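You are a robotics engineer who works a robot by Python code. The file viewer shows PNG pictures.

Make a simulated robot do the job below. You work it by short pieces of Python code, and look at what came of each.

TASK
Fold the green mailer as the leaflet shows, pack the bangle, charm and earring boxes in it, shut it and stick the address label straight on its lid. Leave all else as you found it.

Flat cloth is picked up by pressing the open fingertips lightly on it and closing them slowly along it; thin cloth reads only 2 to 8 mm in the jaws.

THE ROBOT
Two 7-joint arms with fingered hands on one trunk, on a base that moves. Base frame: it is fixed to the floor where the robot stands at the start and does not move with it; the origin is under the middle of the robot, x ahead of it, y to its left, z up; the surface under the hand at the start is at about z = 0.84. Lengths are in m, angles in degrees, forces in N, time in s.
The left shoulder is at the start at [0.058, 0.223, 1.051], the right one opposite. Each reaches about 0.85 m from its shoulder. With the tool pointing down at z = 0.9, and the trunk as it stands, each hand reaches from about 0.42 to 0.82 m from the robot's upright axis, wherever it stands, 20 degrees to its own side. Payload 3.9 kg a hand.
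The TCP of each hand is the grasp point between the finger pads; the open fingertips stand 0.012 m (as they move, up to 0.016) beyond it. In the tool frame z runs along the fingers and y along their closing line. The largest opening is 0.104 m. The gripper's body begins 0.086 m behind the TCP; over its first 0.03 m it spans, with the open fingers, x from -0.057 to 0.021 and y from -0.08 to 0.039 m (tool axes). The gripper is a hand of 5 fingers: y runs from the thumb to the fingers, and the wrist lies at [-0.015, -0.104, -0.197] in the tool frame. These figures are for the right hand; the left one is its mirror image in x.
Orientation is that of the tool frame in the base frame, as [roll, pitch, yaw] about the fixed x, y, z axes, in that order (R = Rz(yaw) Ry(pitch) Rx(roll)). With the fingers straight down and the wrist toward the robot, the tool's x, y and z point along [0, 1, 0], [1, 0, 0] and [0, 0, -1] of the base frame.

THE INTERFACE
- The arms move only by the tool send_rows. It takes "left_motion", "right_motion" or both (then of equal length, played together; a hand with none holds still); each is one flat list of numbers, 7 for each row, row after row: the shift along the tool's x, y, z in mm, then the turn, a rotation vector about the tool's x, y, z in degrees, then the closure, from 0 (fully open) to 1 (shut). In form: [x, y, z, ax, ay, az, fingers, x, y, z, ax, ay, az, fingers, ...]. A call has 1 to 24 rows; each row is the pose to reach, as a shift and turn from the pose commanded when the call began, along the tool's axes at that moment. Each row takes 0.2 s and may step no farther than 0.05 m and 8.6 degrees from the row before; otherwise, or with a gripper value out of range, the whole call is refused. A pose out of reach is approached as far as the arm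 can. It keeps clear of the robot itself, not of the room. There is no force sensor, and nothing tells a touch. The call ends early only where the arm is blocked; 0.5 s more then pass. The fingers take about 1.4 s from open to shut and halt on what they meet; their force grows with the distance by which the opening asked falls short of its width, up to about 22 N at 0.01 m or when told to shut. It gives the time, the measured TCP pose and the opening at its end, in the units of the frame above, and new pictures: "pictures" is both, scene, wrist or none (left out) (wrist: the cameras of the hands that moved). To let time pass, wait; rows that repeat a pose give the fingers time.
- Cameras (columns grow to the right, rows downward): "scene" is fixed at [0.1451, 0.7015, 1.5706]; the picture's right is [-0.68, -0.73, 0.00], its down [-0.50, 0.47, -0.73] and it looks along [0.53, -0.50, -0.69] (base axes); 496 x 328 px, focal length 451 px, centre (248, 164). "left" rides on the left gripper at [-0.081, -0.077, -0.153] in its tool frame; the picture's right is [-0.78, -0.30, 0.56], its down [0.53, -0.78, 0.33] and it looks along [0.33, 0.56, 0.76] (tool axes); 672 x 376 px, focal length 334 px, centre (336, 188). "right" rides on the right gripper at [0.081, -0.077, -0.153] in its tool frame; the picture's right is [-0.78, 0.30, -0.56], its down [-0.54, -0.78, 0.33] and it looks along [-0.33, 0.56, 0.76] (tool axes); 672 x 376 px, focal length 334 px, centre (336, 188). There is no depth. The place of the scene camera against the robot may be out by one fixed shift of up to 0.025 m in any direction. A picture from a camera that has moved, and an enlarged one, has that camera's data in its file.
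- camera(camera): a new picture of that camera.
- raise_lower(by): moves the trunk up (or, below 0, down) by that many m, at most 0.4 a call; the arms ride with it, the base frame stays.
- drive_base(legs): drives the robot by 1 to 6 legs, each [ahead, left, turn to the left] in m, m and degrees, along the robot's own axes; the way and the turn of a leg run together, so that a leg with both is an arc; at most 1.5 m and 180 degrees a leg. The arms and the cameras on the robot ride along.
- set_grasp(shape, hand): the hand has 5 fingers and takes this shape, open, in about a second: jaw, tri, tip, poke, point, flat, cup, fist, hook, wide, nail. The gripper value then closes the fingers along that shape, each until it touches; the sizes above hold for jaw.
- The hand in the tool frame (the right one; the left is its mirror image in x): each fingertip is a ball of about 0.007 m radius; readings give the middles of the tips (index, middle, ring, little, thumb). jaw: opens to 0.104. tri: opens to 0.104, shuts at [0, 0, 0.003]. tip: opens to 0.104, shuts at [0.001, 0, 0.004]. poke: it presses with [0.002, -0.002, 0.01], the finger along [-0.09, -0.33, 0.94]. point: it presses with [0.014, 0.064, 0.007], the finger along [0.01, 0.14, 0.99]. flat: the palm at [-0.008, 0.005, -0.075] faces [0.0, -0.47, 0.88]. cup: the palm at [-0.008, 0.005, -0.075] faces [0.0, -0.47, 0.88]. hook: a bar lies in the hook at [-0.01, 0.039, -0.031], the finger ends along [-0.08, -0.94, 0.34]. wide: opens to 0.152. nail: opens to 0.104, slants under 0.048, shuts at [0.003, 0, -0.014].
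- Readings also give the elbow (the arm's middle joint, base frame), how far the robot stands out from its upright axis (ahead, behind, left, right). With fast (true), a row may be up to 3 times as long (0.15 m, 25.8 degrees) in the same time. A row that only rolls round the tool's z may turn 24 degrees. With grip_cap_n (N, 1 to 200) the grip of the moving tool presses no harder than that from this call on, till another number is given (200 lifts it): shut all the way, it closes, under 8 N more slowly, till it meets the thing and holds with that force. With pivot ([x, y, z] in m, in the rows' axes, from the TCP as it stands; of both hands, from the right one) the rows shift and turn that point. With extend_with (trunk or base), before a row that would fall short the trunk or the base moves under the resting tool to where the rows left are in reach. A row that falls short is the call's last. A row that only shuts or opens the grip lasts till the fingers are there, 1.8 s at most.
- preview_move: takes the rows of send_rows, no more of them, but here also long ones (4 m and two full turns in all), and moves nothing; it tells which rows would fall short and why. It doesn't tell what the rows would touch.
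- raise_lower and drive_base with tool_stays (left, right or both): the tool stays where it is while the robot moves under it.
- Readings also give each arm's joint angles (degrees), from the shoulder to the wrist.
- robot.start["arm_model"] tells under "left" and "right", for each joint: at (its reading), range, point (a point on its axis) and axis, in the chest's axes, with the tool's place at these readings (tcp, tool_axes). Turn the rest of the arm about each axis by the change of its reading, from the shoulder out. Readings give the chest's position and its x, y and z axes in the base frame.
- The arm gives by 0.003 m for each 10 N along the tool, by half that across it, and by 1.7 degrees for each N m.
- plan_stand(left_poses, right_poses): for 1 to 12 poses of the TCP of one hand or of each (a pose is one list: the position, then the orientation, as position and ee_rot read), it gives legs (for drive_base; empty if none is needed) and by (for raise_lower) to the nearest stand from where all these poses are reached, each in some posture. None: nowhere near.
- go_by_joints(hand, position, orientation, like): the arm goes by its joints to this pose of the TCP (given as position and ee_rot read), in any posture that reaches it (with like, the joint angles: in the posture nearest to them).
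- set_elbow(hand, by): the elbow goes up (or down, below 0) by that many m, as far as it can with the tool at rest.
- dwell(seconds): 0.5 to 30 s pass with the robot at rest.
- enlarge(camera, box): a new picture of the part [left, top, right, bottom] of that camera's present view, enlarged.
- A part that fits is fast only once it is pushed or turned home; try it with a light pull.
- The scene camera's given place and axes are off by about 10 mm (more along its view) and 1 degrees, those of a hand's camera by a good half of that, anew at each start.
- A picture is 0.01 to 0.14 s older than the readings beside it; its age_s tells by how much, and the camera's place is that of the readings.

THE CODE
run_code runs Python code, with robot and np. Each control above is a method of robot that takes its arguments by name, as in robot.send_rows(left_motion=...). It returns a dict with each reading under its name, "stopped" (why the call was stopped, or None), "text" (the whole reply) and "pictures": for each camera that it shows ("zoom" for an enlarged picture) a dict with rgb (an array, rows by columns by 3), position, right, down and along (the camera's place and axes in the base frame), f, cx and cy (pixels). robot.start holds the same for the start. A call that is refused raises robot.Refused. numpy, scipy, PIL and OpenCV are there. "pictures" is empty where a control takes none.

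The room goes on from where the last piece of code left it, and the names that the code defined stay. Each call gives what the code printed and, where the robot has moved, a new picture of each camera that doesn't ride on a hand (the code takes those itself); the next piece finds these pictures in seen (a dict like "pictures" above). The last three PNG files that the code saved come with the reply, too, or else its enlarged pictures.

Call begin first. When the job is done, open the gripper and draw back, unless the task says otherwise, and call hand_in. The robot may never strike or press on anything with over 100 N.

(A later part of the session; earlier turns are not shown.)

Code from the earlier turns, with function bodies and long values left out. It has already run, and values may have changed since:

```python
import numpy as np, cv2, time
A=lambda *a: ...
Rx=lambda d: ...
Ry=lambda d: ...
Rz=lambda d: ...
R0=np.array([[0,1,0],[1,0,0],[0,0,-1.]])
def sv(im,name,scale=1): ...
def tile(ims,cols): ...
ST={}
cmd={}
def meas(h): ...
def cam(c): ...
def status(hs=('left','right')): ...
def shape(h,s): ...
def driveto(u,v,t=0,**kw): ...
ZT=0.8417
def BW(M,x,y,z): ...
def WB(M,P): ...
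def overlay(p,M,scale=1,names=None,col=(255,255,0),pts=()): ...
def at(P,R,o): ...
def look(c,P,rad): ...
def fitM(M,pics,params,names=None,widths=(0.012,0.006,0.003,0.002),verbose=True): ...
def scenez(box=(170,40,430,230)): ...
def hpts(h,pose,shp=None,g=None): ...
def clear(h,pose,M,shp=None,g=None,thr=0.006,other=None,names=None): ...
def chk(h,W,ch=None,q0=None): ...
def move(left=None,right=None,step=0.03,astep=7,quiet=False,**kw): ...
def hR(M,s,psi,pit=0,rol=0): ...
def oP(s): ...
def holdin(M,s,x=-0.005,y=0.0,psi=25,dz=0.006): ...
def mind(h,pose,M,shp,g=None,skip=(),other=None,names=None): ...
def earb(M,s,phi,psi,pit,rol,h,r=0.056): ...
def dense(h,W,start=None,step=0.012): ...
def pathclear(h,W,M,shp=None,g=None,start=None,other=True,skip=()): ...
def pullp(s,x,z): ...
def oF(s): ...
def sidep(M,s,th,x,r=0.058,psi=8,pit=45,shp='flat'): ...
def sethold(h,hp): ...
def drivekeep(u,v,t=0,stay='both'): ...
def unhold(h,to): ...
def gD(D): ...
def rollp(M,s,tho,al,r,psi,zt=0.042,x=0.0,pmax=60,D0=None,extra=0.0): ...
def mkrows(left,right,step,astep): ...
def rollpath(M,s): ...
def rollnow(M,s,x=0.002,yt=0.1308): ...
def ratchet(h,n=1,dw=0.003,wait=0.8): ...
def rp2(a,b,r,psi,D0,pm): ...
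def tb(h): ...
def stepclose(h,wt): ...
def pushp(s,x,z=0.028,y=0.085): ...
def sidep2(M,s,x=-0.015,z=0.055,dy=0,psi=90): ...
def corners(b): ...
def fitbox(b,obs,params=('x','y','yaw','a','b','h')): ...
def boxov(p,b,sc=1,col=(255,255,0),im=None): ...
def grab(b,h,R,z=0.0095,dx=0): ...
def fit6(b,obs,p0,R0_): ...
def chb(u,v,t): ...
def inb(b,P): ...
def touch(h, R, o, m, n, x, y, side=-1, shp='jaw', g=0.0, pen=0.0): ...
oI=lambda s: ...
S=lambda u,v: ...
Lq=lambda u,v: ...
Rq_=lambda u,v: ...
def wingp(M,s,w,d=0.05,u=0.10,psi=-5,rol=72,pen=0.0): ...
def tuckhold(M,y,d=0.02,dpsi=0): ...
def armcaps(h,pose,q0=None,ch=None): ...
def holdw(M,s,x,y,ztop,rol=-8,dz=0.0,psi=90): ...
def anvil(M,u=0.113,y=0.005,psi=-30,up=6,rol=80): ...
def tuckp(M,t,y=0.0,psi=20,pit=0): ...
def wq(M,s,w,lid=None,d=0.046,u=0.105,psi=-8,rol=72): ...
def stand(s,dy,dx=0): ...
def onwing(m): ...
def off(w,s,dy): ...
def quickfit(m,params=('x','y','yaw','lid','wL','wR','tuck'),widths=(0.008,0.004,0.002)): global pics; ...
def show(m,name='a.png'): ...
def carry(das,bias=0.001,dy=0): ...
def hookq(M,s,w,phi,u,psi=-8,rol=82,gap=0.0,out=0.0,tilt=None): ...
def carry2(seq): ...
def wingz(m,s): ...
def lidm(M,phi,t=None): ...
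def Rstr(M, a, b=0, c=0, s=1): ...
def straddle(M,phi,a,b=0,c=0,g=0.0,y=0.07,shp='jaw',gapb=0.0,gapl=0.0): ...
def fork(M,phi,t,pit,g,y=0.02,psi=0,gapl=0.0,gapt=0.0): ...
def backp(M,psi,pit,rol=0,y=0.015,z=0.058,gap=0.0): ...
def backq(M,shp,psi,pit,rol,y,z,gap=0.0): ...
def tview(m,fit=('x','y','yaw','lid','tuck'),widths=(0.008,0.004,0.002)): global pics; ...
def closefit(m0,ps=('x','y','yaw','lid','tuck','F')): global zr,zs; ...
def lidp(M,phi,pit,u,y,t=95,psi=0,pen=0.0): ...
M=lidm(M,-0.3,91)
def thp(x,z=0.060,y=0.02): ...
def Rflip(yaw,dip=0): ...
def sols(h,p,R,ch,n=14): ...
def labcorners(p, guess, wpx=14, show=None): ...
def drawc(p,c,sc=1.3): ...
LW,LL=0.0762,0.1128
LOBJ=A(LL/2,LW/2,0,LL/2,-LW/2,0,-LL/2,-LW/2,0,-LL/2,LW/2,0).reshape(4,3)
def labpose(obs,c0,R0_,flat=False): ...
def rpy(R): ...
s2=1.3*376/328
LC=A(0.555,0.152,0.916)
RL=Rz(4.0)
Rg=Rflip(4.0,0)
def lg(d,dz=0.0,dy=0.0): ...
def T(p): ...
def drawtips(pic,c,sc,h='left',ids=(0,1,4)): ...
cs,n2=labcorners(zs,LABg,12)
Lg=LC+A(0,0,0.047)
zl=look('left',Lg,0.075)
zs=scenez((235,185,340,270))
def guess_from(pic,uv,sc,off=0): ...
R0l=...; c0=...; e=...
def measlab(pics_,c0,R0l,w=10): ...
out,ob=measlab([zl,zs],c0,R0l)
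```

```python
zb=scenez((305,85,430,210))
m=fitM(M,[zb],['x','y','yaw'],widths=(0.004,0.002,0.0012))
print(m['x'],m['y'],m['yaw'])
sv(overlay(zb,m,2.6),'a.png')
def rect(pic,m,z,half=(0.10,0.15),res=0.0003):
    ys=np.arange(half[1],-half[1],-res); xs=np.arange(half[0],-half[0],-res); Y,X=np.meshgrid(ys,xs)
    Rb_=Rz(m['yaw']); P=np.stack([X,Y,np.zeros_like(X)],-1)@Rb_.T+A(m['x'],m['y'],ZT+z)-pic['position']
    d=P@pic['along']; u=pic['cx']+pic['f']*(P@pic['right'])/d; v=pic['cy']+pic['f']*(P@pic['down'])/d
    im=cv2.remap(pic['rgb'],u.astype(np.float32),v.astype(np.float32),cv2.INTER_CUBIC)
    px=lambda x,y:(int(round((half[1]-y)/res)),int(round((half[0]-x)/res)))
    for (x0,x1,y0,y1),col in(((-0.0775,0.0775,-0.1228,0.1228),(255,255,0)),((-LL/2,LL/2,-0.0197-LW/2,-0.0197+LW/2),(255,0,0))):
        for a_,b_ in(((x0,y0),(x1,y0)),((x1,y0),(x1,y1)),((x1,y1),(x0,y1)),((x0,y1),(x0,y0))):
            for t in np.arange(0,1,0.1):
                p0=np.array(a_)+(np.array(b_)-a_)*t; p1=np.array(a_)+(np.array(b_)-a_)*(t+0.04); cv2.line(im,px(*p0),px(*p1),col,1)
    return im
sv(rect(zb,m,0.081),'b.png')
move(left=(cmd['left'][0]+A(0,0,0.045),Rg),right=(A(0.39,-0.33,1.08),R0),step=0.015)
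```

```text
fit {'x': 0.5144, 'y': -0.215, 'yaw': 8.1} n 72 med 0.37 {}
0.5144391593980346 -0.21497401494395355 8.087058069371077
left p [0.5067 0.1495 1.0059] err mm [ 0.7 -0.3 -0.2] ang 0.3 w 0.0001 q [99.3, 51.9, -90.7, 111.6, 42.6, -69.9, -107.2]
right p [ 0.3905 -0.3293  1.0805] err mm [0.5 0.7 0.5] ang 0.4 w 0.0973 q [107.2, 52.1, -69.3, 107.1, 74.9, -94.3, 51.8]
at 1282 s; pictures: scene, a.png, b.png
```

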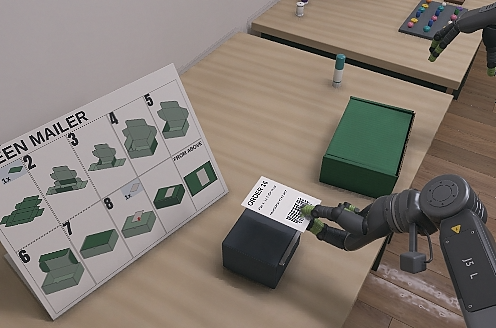

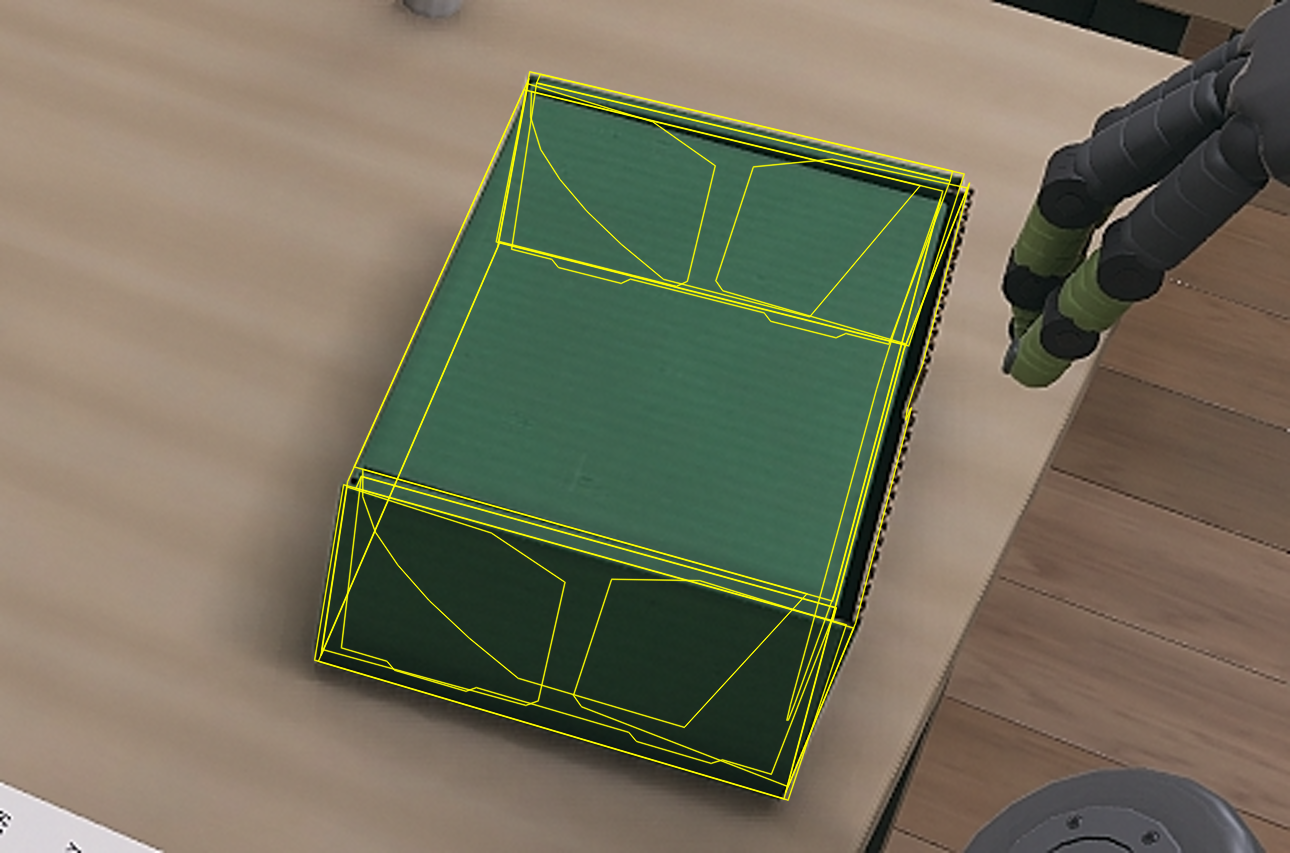

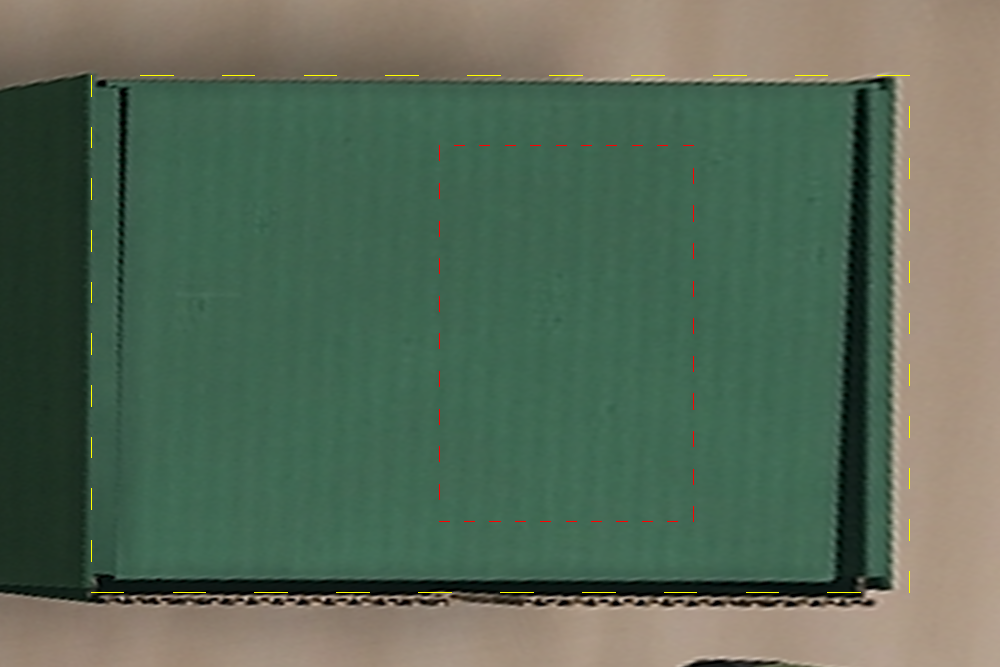

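```python
MS=dict(m); MS['yaw']=7.87; MS['y']+=0.0027; MS['x']-=0.0008   # as the scene camera sees it
M.update(x=0.5138,y=-0.2128,yaw=7.87,F=88.2); M['lid']=180-M['B']+1.2; Rb=Rz(M['yaw'])
LT=[A(0.002,0.001,0.0515),Rflip(0).T@Rz(-1.7)@Ry(-1.0)@Rx(-1.2)]   # label centre and axes in the tool
YL=-0.0197
def labtarget(th,gap=0.0,dx=0.0,dy=0.0,dyaw=0.0):
    Rl_=Rz(M['yaw']+dyaw)@Ry(th); far=BW(M,LL/2+dx,YL+dy,0.0803+gap); c=far-Rl_@A(LL/2,0,0)
    R=Rl_@LT[1].T; return (c-R@LT[0],R),c,Rl_
for th in(10,12,14,16,18):
    w,c,Rl_=labtarget(th); print(th,WB(M,w[0]).round(3),clear('left',w,M,'jaw',1.0,thr=0.02),clear('left',w,M,'jaw',0.85,thr=0.01))
ch=chb(-0.12,-0.36,8); wl_=labtarget(15)[0]; chk('left',[(A(0.463,-0.03,1.005),Rflip(12)),labtarget(15,0.04)[0],wl_],ch)
oth=hpts('left',wl_,'jaw',1.0)
oIM=A(-0.0025,0.059,0.0035)
for psi,pit,rol in((0,0,0),(30,0,0),(60,0,0),(90,0,0),(60,-10,0),(45,-10,0),(90,-10,0),(0,-10,0)):
    w=at(BW(M,0.048,YL,0.0803+0.0075),hR(M,-1,psi,pit,rol),oP(-1)); print(psi,pit,clear('right',w,M,'point',0,thr=0.03,other=oth)); chk('right',[w],ch)
```

```text
10 [-0.05  -0.019  0.101] {'F': 'ring1:-8 mid1:-7 mid0:-2', 'lid': 'mid1:-7 ring1:-3 mid2:-1', 'tuck': 'mid1:-6 ring1:-3 idx1:4'} {'F': 'mid1:-10 ring1:-8 idx1:-7', 'lid': 'ring1:-9 mid1:-9 mid2:-8', 'tuck': 'mid1:-9 ring1:-8 idx1:-4'}
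12 [-0.049 -0.019  0.105] {'F': 'mid1:-7 ring1:-3 mid0:-2', 'lid': 'mid1:-3 ring1:1 mid2:3', 'tuck': 'mid1:-3 ring1:1 mid0:5'} {'F': 'mid1:-10 ring1:-8 idx1:-3', 'lid': 'mid1:-8 ring1:-5 mid2:-5', 'tuck': 'mid1:-8 ring1:-5 idx1:0'}
14 [-0.048 -0.019  0.108] {'F': 'mid1:-4 mid0:-1 ring1:1', 'lid': 'mid1:1 ring1:5 mid0:6', 'tuck': 'mid1:1 ring1:5 mid0:6'} {'F': 'mid1:-9 ring1:-5 idx1:2', 'lid': 'mid1:-4 ring1:-1 mid2:-1', 'tuck': 'mid1:-4 ring1:-1 ring2:4'}
16 [-0.047 -0.019  0.112] {'F': 'mid1:1 mid0:2 ring1:5', 'lid': 'mid1:5 mid0:9 ring1:10', 'tuck': 'mid1:5 mid0:9 ring1:10'} {'F': 'mid1:-4 ring1:-0 mid0:2', 'lid': 'mid1:-0 mid2:3 ring1:4', 'tuck': 'mid1:-0 ring1:4 mid2:7'}
18 [-0.046 -0.019  0.115] {'F': 'mid1:5 mid0:6 ring1:10', 'lid': 'mid1:10 mid0:12 ring1:14', 'tuck': 'mid1:10 mid0:12 ring1:14'} {'F': 'mid1:0 mid0:4 ring1:4', 'lid': 'mid1:4 mid2:8 ring1:8', 'tuck': 'mid1:4 ring1:8'}
   [ 0.463 -0.03   1.005] [ 101.   53.  -90.  113.   44.  -71. -108.] 
   [ 0.47  -0.238  0.992] [ 104.   19.  -87.   97.   61.  -88. -101.] 
   [ 0.47  -0.238  0.952] [101.  19. -90.  98.  57. -86. -99.] 
0 0 {'B': 'idx2:22 idx1:27', 'lid': 'idx2:2 idx1:14 th2:28', 'hand': 'wrist:-24 th0:-3 th1:2'}
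   [ 0.503 -0.248  0.929] [ 98.   8. -83.  72.  55. -81.  65.] 
30 0 {'B': 'idx2:22 idx1:27', 'lid': 'idx2:2 idx1:14 th2:28', 'hand': 'cam:-6 cambar:10 th0:20'}
   [ 0.522 -0.276  0.929] [ 94.  16. -77.  70.  68. -67.  25.] 
60 0 {'B': 'idx2:22 idx1:27', 'lid': 'idx2:2 idx1:14 th2:28'}
   [ 0.553 -0.29   0.929] [ 92.  10. -64.  45.  86. -71. -29.] 
90 0 {'B': 'idx2:22 idx1:27 mid1:30', 'lid': 'idx2:2 idx1:14 th2:27'}
   [ 0.587 -0.287  0.929] [ 99.  -5. -67.   7. 103. -80. -78.] SHORT 0.023 7.3
60 -10 {'B': 'idx2:22 idx1:26', 'lid': 'idx2:2 idx1:14'}
   [ 0.553 -0.289  0.94 ] [ 99.  -2. -66.  25.  84. -79. -35.] 
45 -10 {'B': 'idx2:22 idx1:26', 'lid': 'idx2:2 idx1:14'}
   [ 0.537 -0.285  0.94 ] [ 97.   6. -71.  45.  80. -76.  -7.] 
90 -10 {'B': 'idx2:22 idx1:27', 'lid': 'idx2:2 idx1:14'}
   [ 0.587 -0.286  0.94 ] [102.  -8. -72.   7.  98. -81. -75.] SHORT 0.027 8.5
0 -10 {'B': 'idx2:22 idx1:25', 'lid': 'idx2:2 idx1:14', 'hand': 'th0:13 th1:17 mid1:20'}
   [ 0.503 -0.248  0.94 ] [100.   3. -80.  58.  65. -84.  55.]
at 1282 s; pictures: none, as the robot has not moved
```

```python
driveto(-0.10,-0.36,8); status()
w,c,Rl_=labtarget(19,0.04)
p,R=cmd['left']
W=[(A(0.47,-0.12,1.01),Rflip(9,10)),w]
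chk('left',W); pathclear('left',W,M,'jaw',1.0)
move(left=W,step=0.012,astep=3); print(ST['left_fingertips'],ST['left_width'])
zs=scenez((305,85,430,210)); pl=cam('left')
sv(tile([cv2.resize(pl['rgb'],None,fx=1.3,fy=1.3),drawc(zs,[],s2)],2),'a.png')
```

```text
left true-cmd mm [0.7 2.4 0.8] deg 0.06
right true-cmd mm [-0.3 -0.2  0.1] deg 0.05
base [-0.1046 -0.3578  7.8   ] None
left p [ 0.4835 -0.0315  1.0062] err mm [-0.7 -2.4 -0.8] ang 0.1 w 0.0001 q [99.3, 51.9, -90.7, 111.6, 42.6, -70.0, -107.2]
right p [ 0.434  -0.5186  1.0797] err mm [ 0.3  0.2 -0.1] ang 0.0 w 0.0973 q [107.2, 52.1, -69.3, 107.2, 74.9, -94.3, 51.9]
   [ 0.47 -0.12  1.01] [ 103.   40.  -89.  110.   56.  -80. -106.] 
   [ 0.472 -0.238  0.999] [ 104.   19.  -87.   97.   65.  -89. -102.] 
path clearance 45.7 mm sL mid0
left p [ 0.4724 -0.2375  0.9987] err mm [ 0.6  0.5 -0.2] ang 0.2 w 0.0001 q [104.0, 19.0, -87.2, 97.0, 65.0, -89.4, -101.9]
[[-0.0092, 0.0056, 0.0035], [0.0087, 0.0058, 0.0027], [0.0254, -0.0037, -0.0665], [0.0366, -0.005, -0.0711], [0.0, -0.0047, 0.0031]] 0.0001
at 1293 s; pictures: scene, a.png
```

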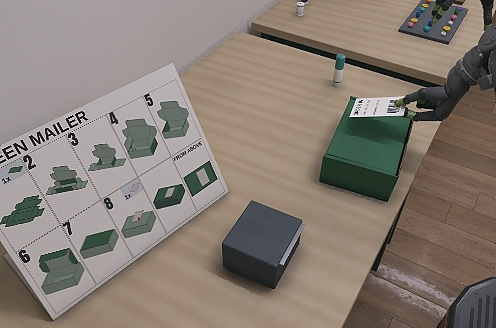

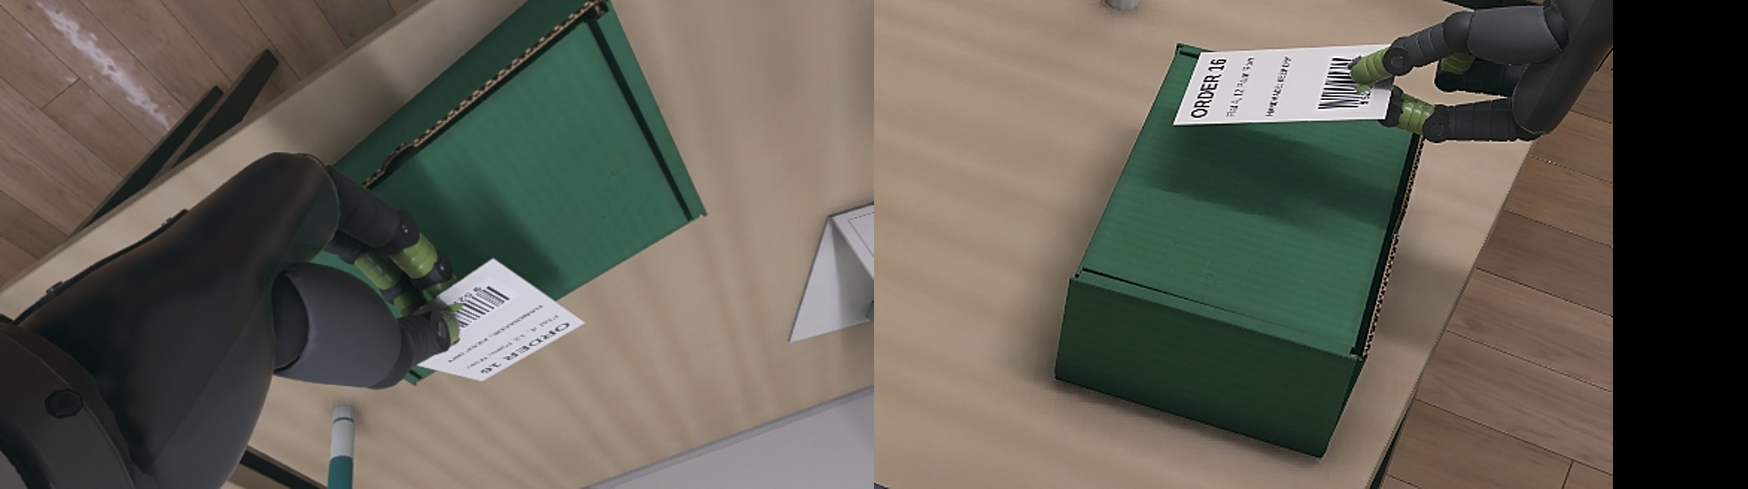

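```python
shape('right','point')
Rp=hR(M,-1,50,-8)
def pressp(x,y,z,R=None): return at(BW(M,x,y,z+0.007),Rp if R is None else R,oP(-1))
w,c,Rl_=labtarget(19,0.012)
move(left=w,step=0.008)
W=[pressp(0.06,-0.12,0.20),pressp(0.075,-0.06,0.15)]
chk('right',W); pathclear('right',W,M,'point',0)
move(right=W)
zs=scenez((330,85,425,160)); pl=look('left',c,0.085); pr_=cam('right')
sv(tile([cv2.resize(pl['rgb'],None,fx=1.3,fy=1.3),drawc(zs,[],s2)],2),'a.png'); sv(cv2.resize(pr_['rgb'],None,fx=2,fy=2),'b.png')
```

```text
left p [ 0.4706 -0.2382  0.972 ] err mm [-1.3 -0.2  1.1] ang 0.2 w 0.0001 q [101.4, 19.3, -88.9, 98.1, 62.3, -87.9, -100.2]
   [ 0.568 -0.385  1.057] [105.  13. -65.  39.  86. -87. -23.] 
   [ 0.574 -0.323  1.007] [102.   5. -67.  32.  84. -80. -23.] 
path clearance 70.0 mm hand cam
right p [ 0.5742 -0.3234  1.0076] err mm [-0.2 -0.3  0.5] ang 0.2 w 0.0001 q [101.8, 5.7, -67.5, 33.7, 84.9, -80.2, -22.6]
at 1301 s; pictures: scene, a.png, b.png
```

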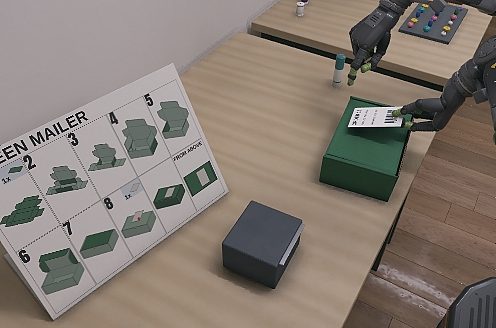

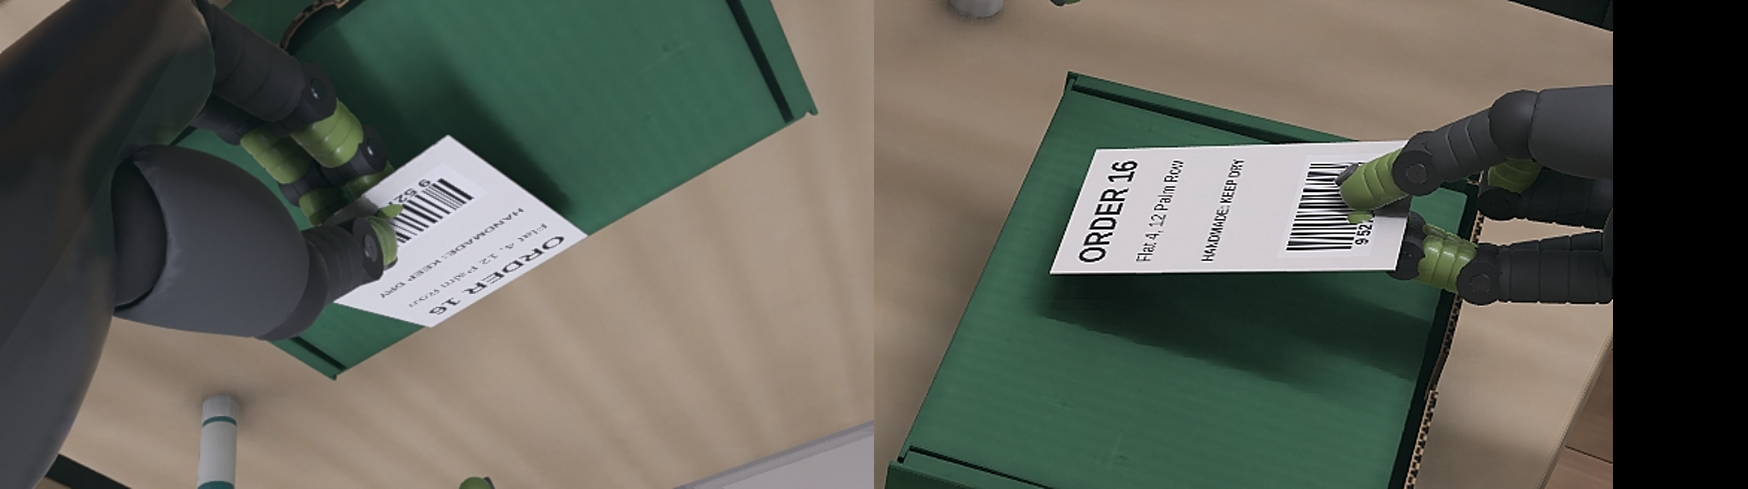

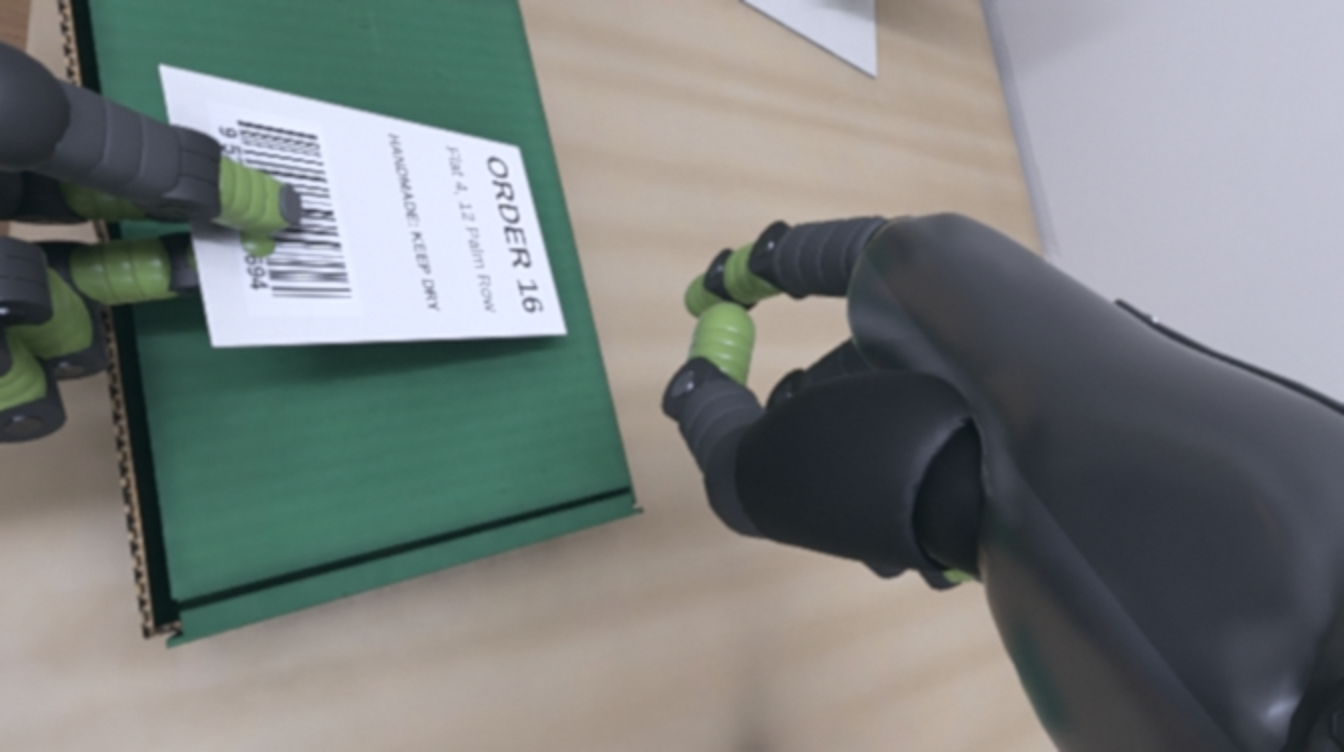

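```python
def labfit(pic,c0,R0l,uv0=None):
    if uv0 is not None: c0,R0l,e=labpose([(pic,uv0)],c0,R0l)
    uv,n=labcorners(pic,np.array([c0+R0l@P for P in LOBJ]),6); c_,R_,e=labpose([(pic,uv)],c0,R0l)
    print(pic['cam'],n,'rms %.2f'%e,'rpy in box',rpy(Rz(-M['yaw'])@R_),'far L/R',WB(M,c_+R_@LOBJ[0]).round(4),WB(M,c_+R_@LOBJ[1]).round(4),'near mid',WB(M,c_+R_@A(-LL/2,0,0)).round(4))
    return c_,R_,uv
S_=labfit(zs,c,Rl_,guess_from(zs,[(1050,274),(1096,149),(1420,141),(1396,271)],s2,874))
R_r=labfit(pr_,c,Rl_,guess_from(pr_,[(519,146),(567,335),(211,347),(159,64)],2))
Lf=labpose([(pl,guess_from(pl,[(589,235),(432,327),(322,297),(447,135)],1.3))],c,Rl_); print(Lf[2],rpy(Rz(-M['yaw'])@Lf[1]),WB(M,Lf[0]+Lf[1]@LOBJ[0]).round(4),WB(M,Lf[0]+Lf[1]@LOBJ[1]).round(4))
sv(rect(pr_,M,0.0805),'a.png'); sv(rect(cam('left'),M,0.0805),'b.png'); sv(rect(scenez((305,85,430,210)),M,0.0805),'c.png')
```

```text
scene [40, 40, 16, 40] rms 0.03 rpy in box [-0.01 17.58  1.59] far L/R [0.0511 0.0272 0.0995] [ 0.0532 -0.049   0.0995] near mid [-0.0553 -0.0139  0.1336]
right [40, 40, 24, 40] rms 0.04 rpy in box [-1.09 17.25  1.24] far L/R [0.0492 0.0277 0.0987] [ 0.0512 -0.0485  0.1001] near mid [-0.0575 -0.0127  0.1329]
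5.428615751838024 [-8.31 18.4   0.25] [0.0762 0.0178 0.0693] [ 0.08   -0.0576  0.0797]
at 1301 s; pictures: a.png, b.png, c.png
```

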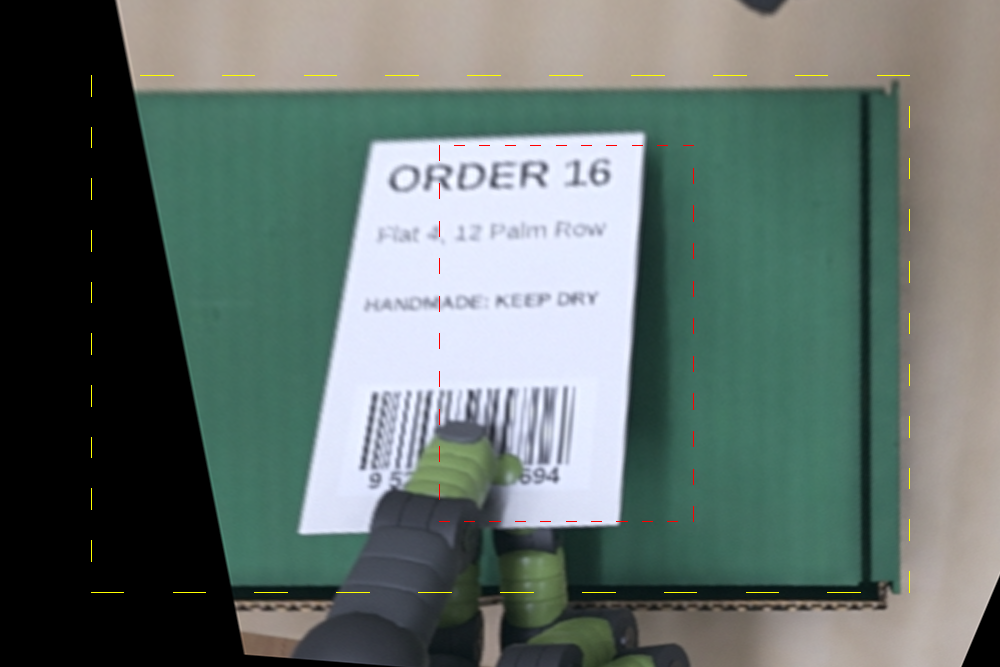

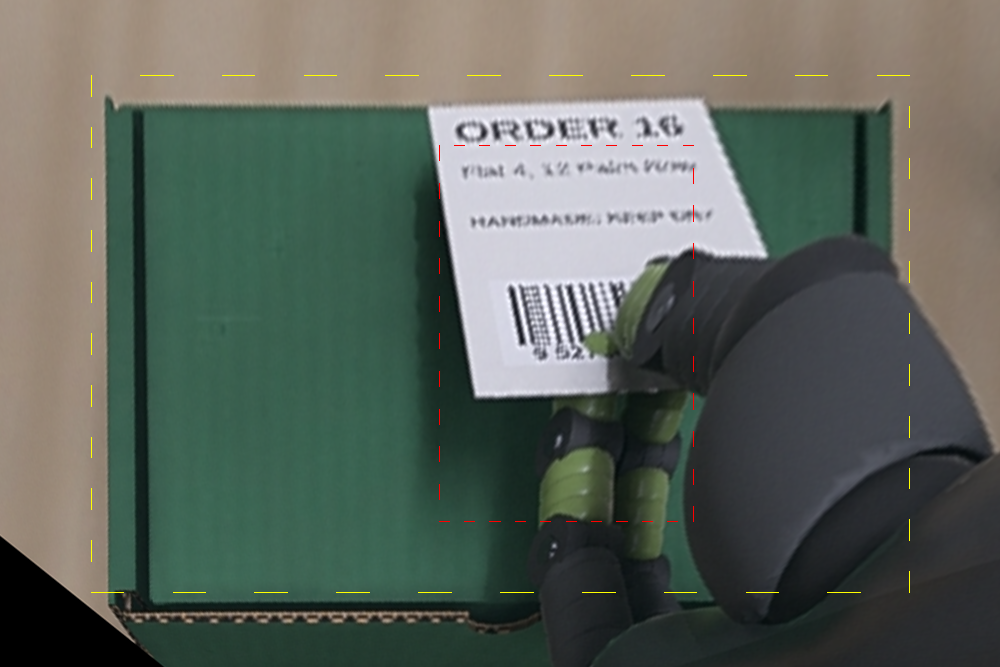

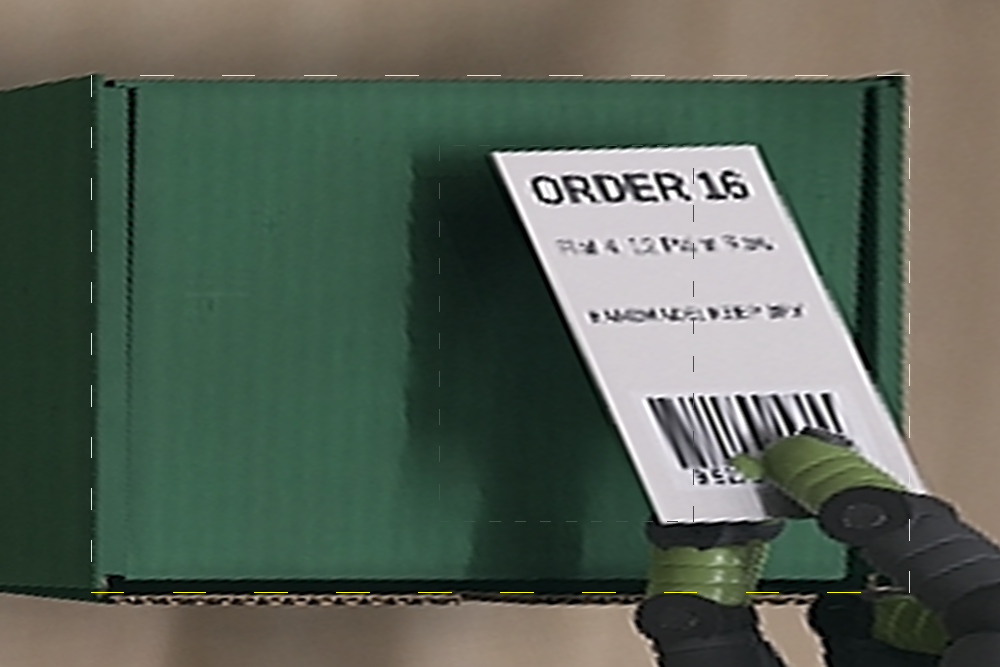

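```python
def shiftlab(far_now,d=(0,0,0),dyaw=0.0,dth=0.0,drol=0.0):
    # turn the left hand about the label's far edge and shift it (box axes)
    p,R=cmd['left']; Q=Rz(M['yaw']+dyaw)@Ry(dth)@Rx(drol)@Rz(-M['yaw']); piv=BW(M,*far_now)
    return (piv+Q@(p-piv)+Rb@np.array(d),Q@R)
w=shiftlab((0.0564,-0.0197,0.0923),(0.0033,-0.0085,-0.013),-1.35,2.5,0.5)
move(left=w,step=0.003,astep=1)
def labview(c0,R0l):
    global zs,pr_
    zs=scenez((330,85,425,160)); pr_=cam('right')
    out=[]
    for pic in(zs,pr_):
        uv,n=labcorners(pic,np.array([c0+R0l@P for P in LOBJ]),10 if pic is zs else 7); out.append(labfit(pic,c0,R0l,uv))
    sv(tile([drawc(pr_,out[1][2],1.3),drawc(zs,out[0][2],s2)],2),'a.png'); return out
Rg_=Rb@Ry(19.9); cg=BW(M,0.055,-0.0195,0.0865)-Rg_@A(LL/2,0,0)
out=labview(cg,Rg_)
```

```text
left p [ 0.4773 -0.2442  0.9628] err mm [-0.5 -0.4  0.5] ang 0.2 w 0.0001 q [100.8, 17.8, -88.8, 95.0, 63.9, -87.3, -103.3]
scene [40, 39, 18, 40] rms 0.36 rpy in box [ 0.61 20.21 -0.24] far L/R [0.0555 0.0252 0.0927] [ 0.0549 -0.051   0.0919] near mid [-0.0507 -0.0124  0.1313]
right [40, 40, 26, 40] rms 0.03 rpy in box [-0.4  19.39  0.14] far L/R [0.054  0.0188 0.0866] [ 0.0544 -0.0574  0.0871] near mid [-0.0522 -0.0196  0.1243]
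at 1303 s; pictures: scene, a.png
```

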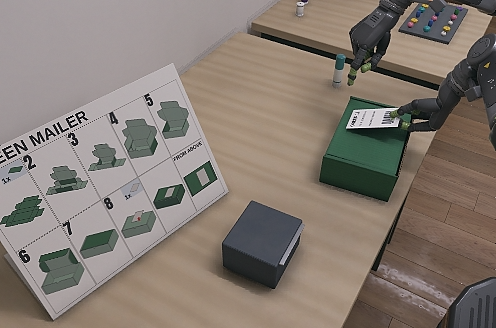

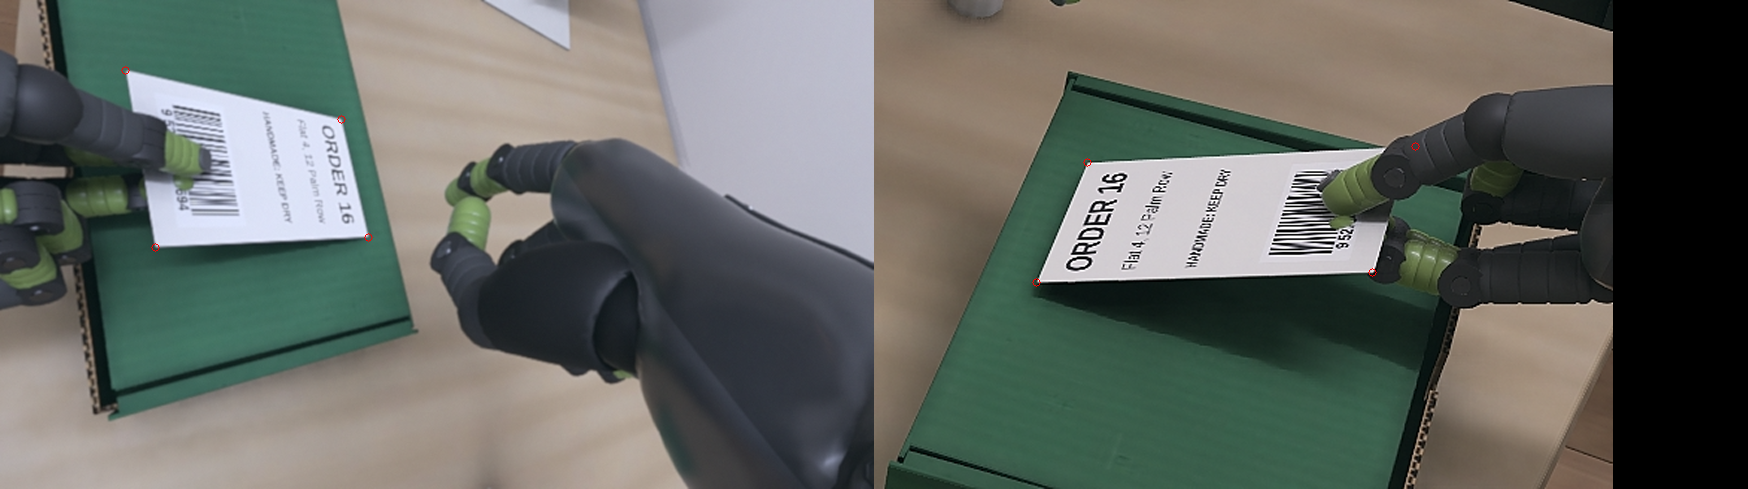

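```python
w=shiftlab((0.0564,-0.0197,0.080),(-0.001,0.0003,-0.0065))
move(left=w,step=0.0015)
out=labview(out[1][0]+A(-0.001,0,-0.0065),out[1][1])
z=look('right',BW(M,0.054,-0.02,0.08),0.045); sv(tile([cv2.resize(z['rgb'],None,fx=1.3,fy=1.3),drawc(scenez((335,105,375,140)),[],s2)],2),'b.png')
```

```text
left p [ 0.4756 -0.2438  0.9549] err mm [-1.1 -0.2 -0.9] ang 0.2 w 0.0001 q [100.2, 18.0, -89.2, 95.5, 63.2, -86.9, -102.7]
scene [40, 40, 19, 40] rms 0.07 rpy in box [-2.65 17.85 -1.09] far L/R [0.0563 0.0148 0.0805] [ 0.056  -0.0613  0.0839] near mid [-0.0512 -0.0212  0.1168]
right [40, 40, 26, 40] rms 0.03 rpy in box [-3.66 17.66 -1.61] far L/R [0.0544 0.0169 0.0809] [ 0.0537 -0.0592  0.0856] near mid [-0.0534 -0.0182  0.1175]
at 1305 s; pictures: scene, a.png, b.png
```

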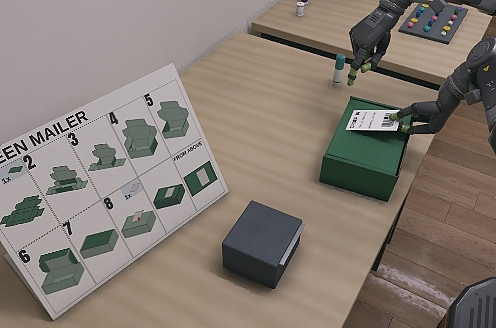

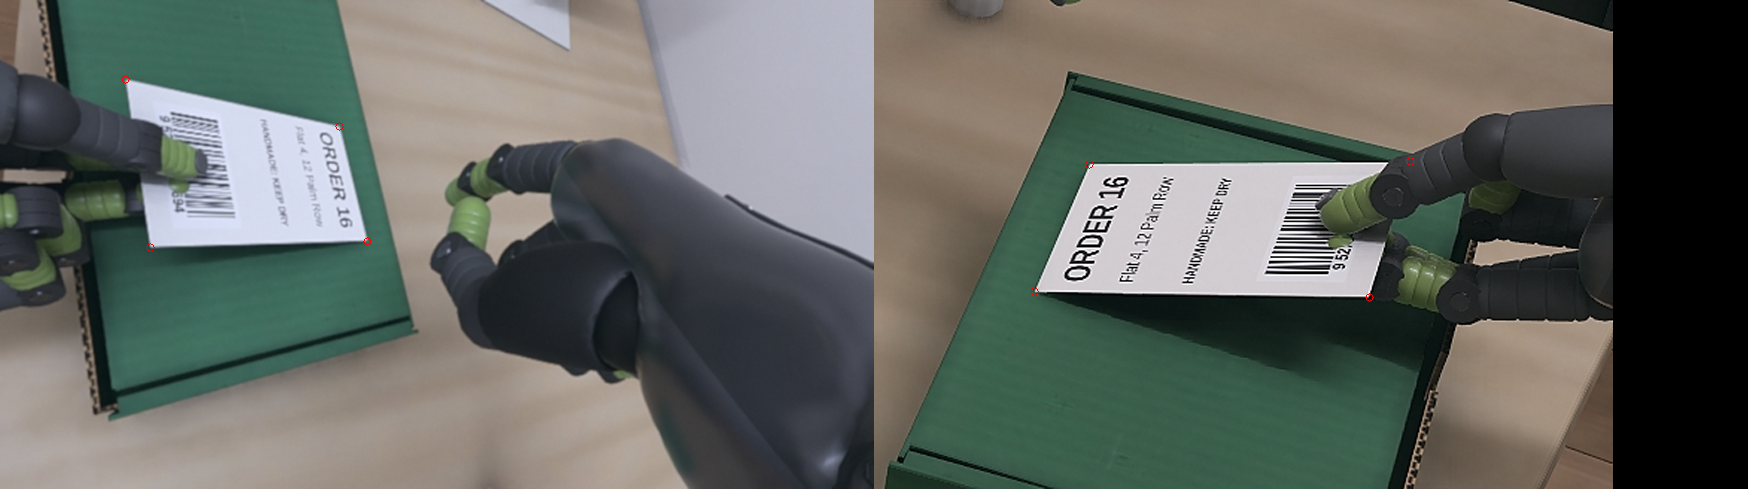

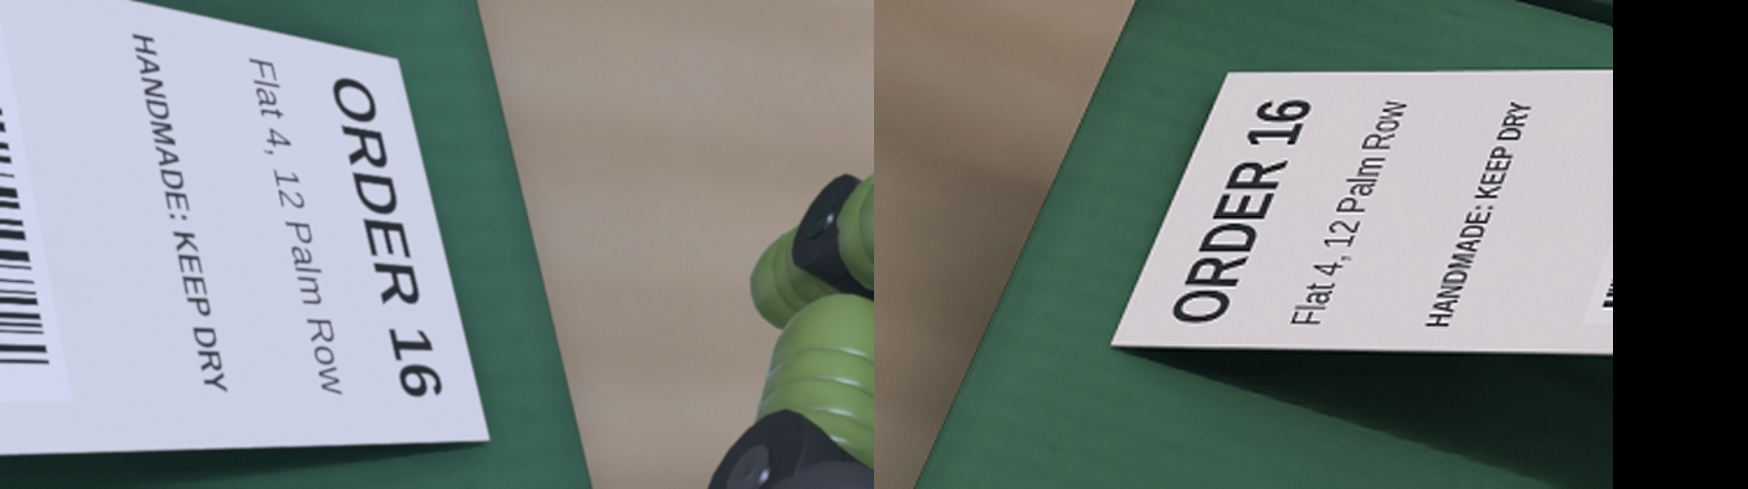

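```python
print(ST['left_fingertips'],ST['left_width'])
z=look('right',BW(M,-0.075,-0.02,0.10),0.05); z2=scenez((385,105,435,145))
sv(tile([cv2.resize(z['rgb'],None,fx=1.3,fy=1.3),drawc(z2,[],s2)],2),'b.png')
print(clear('left',(meas('left')[0]+A(0,0,0.004),meas('left')[1]),M,'jaw',1.0,thr=0.02))
```

```text
[[-0.0092, 0.0062, 0.004], [0.0089, 0.0053, 0.0021], [0.0254, -0.0037, -0.0665], [0.0366, -0.005, -0.0711], [-0.0016, -0.0049, 0.0024]] 0.0001
{'F': 'mid1:8 mid0:8 ring1:13', 'lid': 'mid1:13 mid0:14 ring1:17', 'tuck': 'mid1:13 mid0:14 ring1:17'}
at 1305 s; pictures: b.png
```

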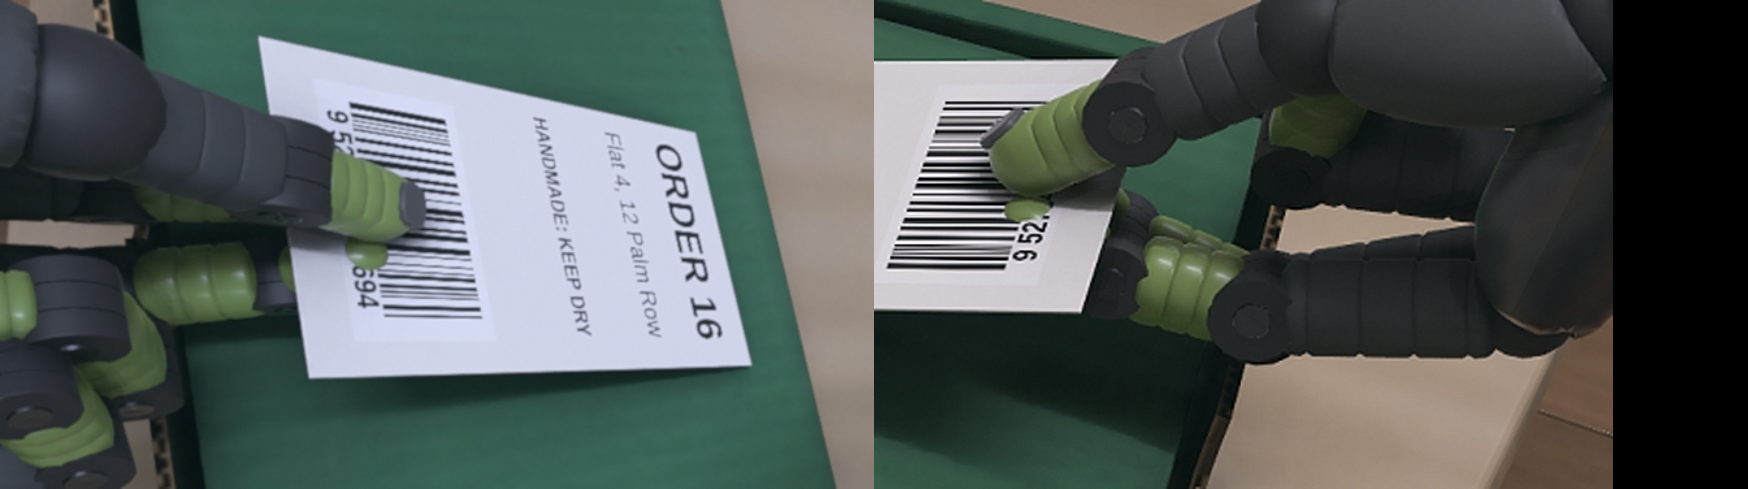

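```python
def pin(x,y,zc): return at(BW(M,x,y,zc),Rp,oP(-1))
W=[pin(0.052,-0.0205,0.125),pin(0.0515,-0.0205,0.097)]
chk('right',W); pathclear('right',W,M,'point',0)
move(right=W[0],step=0.02,quiet=True); move(right=W[1],step=0.007)
def pinview():
    global zs,pr_,pl
    pr_=look('right',BW(M,0.03,-0.02,0.09),0.06); zs=scenez((330,85,425,160)); pl=look('left',BW(M,0.03,-0.02,0.09),0.07)
    sv(tile([drawtips(pr_,[],1.3,'right',(0,)),drawtips(zs,[],s2,'right',(0,))],2),'a.png'); sv(drawtips(pl,[],1.5,'right',(0,)),'b.png')
pinview()
```

```text
[ 0.546 -0.287  0.975] [ 97.   7. -69.  46.  82. -77. -13.] 
   [ 0.546 -0.287  0.947] [ 95.   8. -70.  48.  81. -75. -12.] 
path clearance 10.9 mm lid idx2
right p [ 0.5437 -0.2876  0.9484] err mm [-2.  -0.4  1.3] ang 0.2 w 0.0001 q [95.5, 9.0, -72.3, 49.3, 83.4, -74.1, -11.4]
at 1307 s; pictures: scene, a.png, b.png
```

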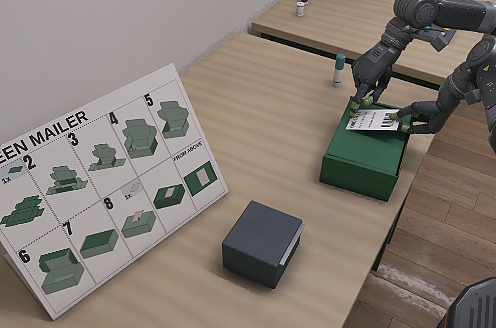

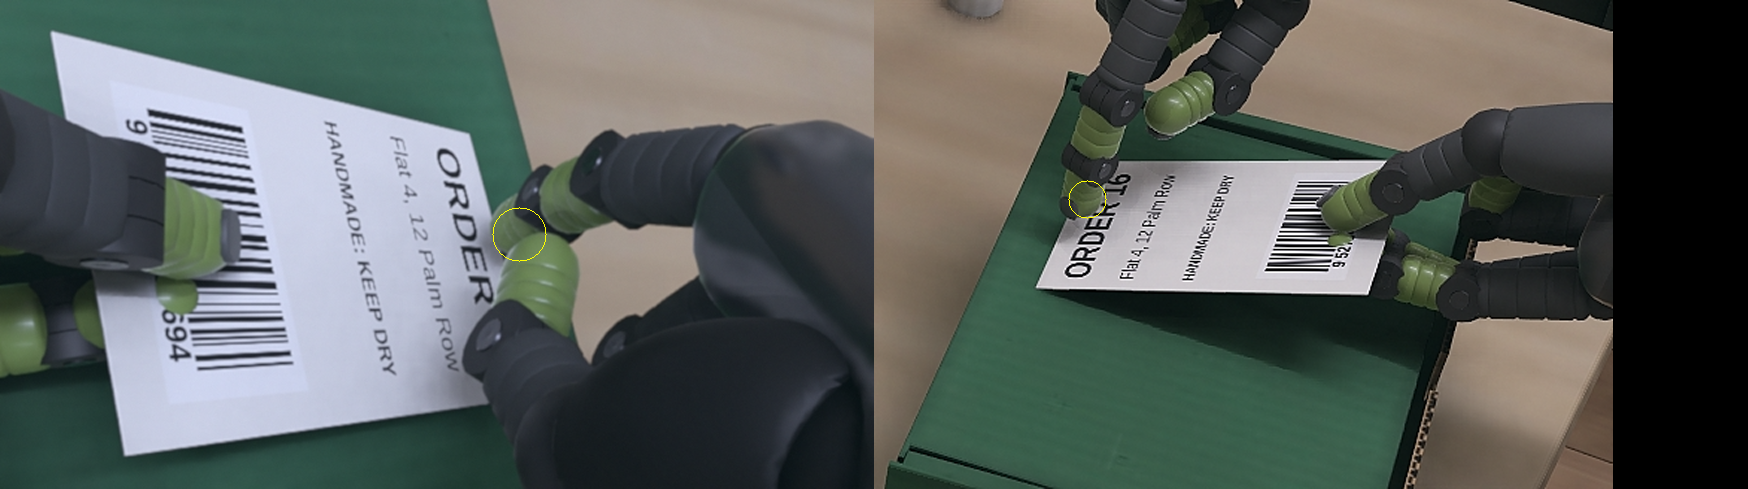

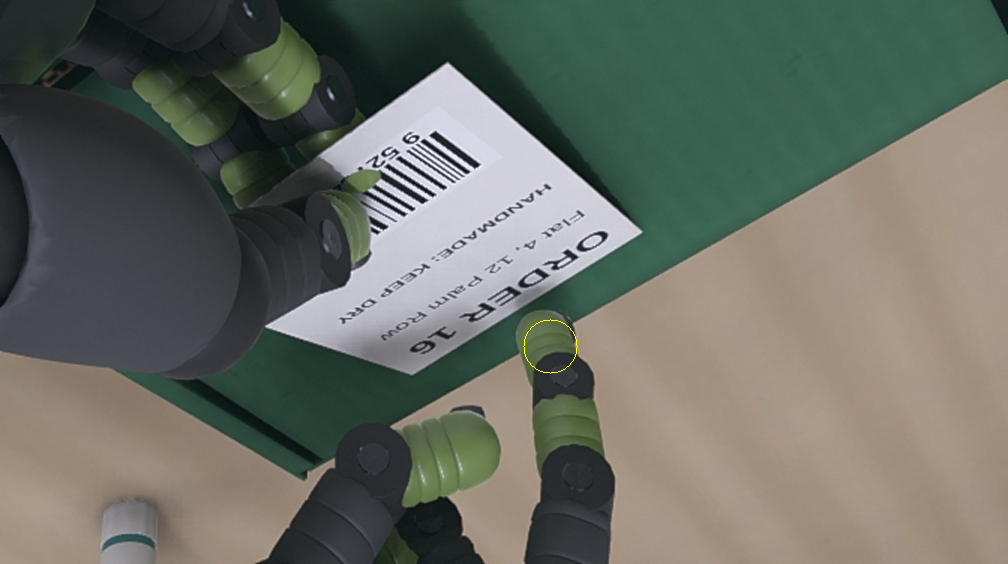

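```python
move(right=pin(0.0508,-0.0205,0.0875),step=0.0015); print(WB(M,meas('right')[0]+meas('right')[1]@np.array(ST['right_fingertips'][0])))
pinview()
c_,R_,uv=out[0]; uv,n=labcorners(zs,np.array([c_+R_@P for P in LOBJ]),8); S_=labfit(zs,c_,R_,uv)
print(ST['left_fingertips'])
```

```text
right p [ 0.5441 -0.2877  0.9383] err mm [-1.  -0.4  0.7] ang 0.3 w 0.0001 q [94.5, 9.5, -72.4, 50.2, 82.8, -73.2, -11.0]
[ 0.0497 -0.0214  0.0879]
scene [18, 39, 21, 40] rms 0.01 rpy in box [ 0.45 19.54 -1.67] far L/R [0.0563 0.0144 0.0817] [ 0.0538 -0.0617  0.0811] near mid [-0.0512 -0.0205  0.1191]
[[-0.0085, 0.006, 0.0039], [0.0093, 0.0059, 0.0024], [0.0254, -0.0037, -0.0665], [0.0366, -0.005, -0.0711], [-0.0003, -0.0054, 0.0021]]
at 1309 s; pictures: scene, a.png, b.png
```

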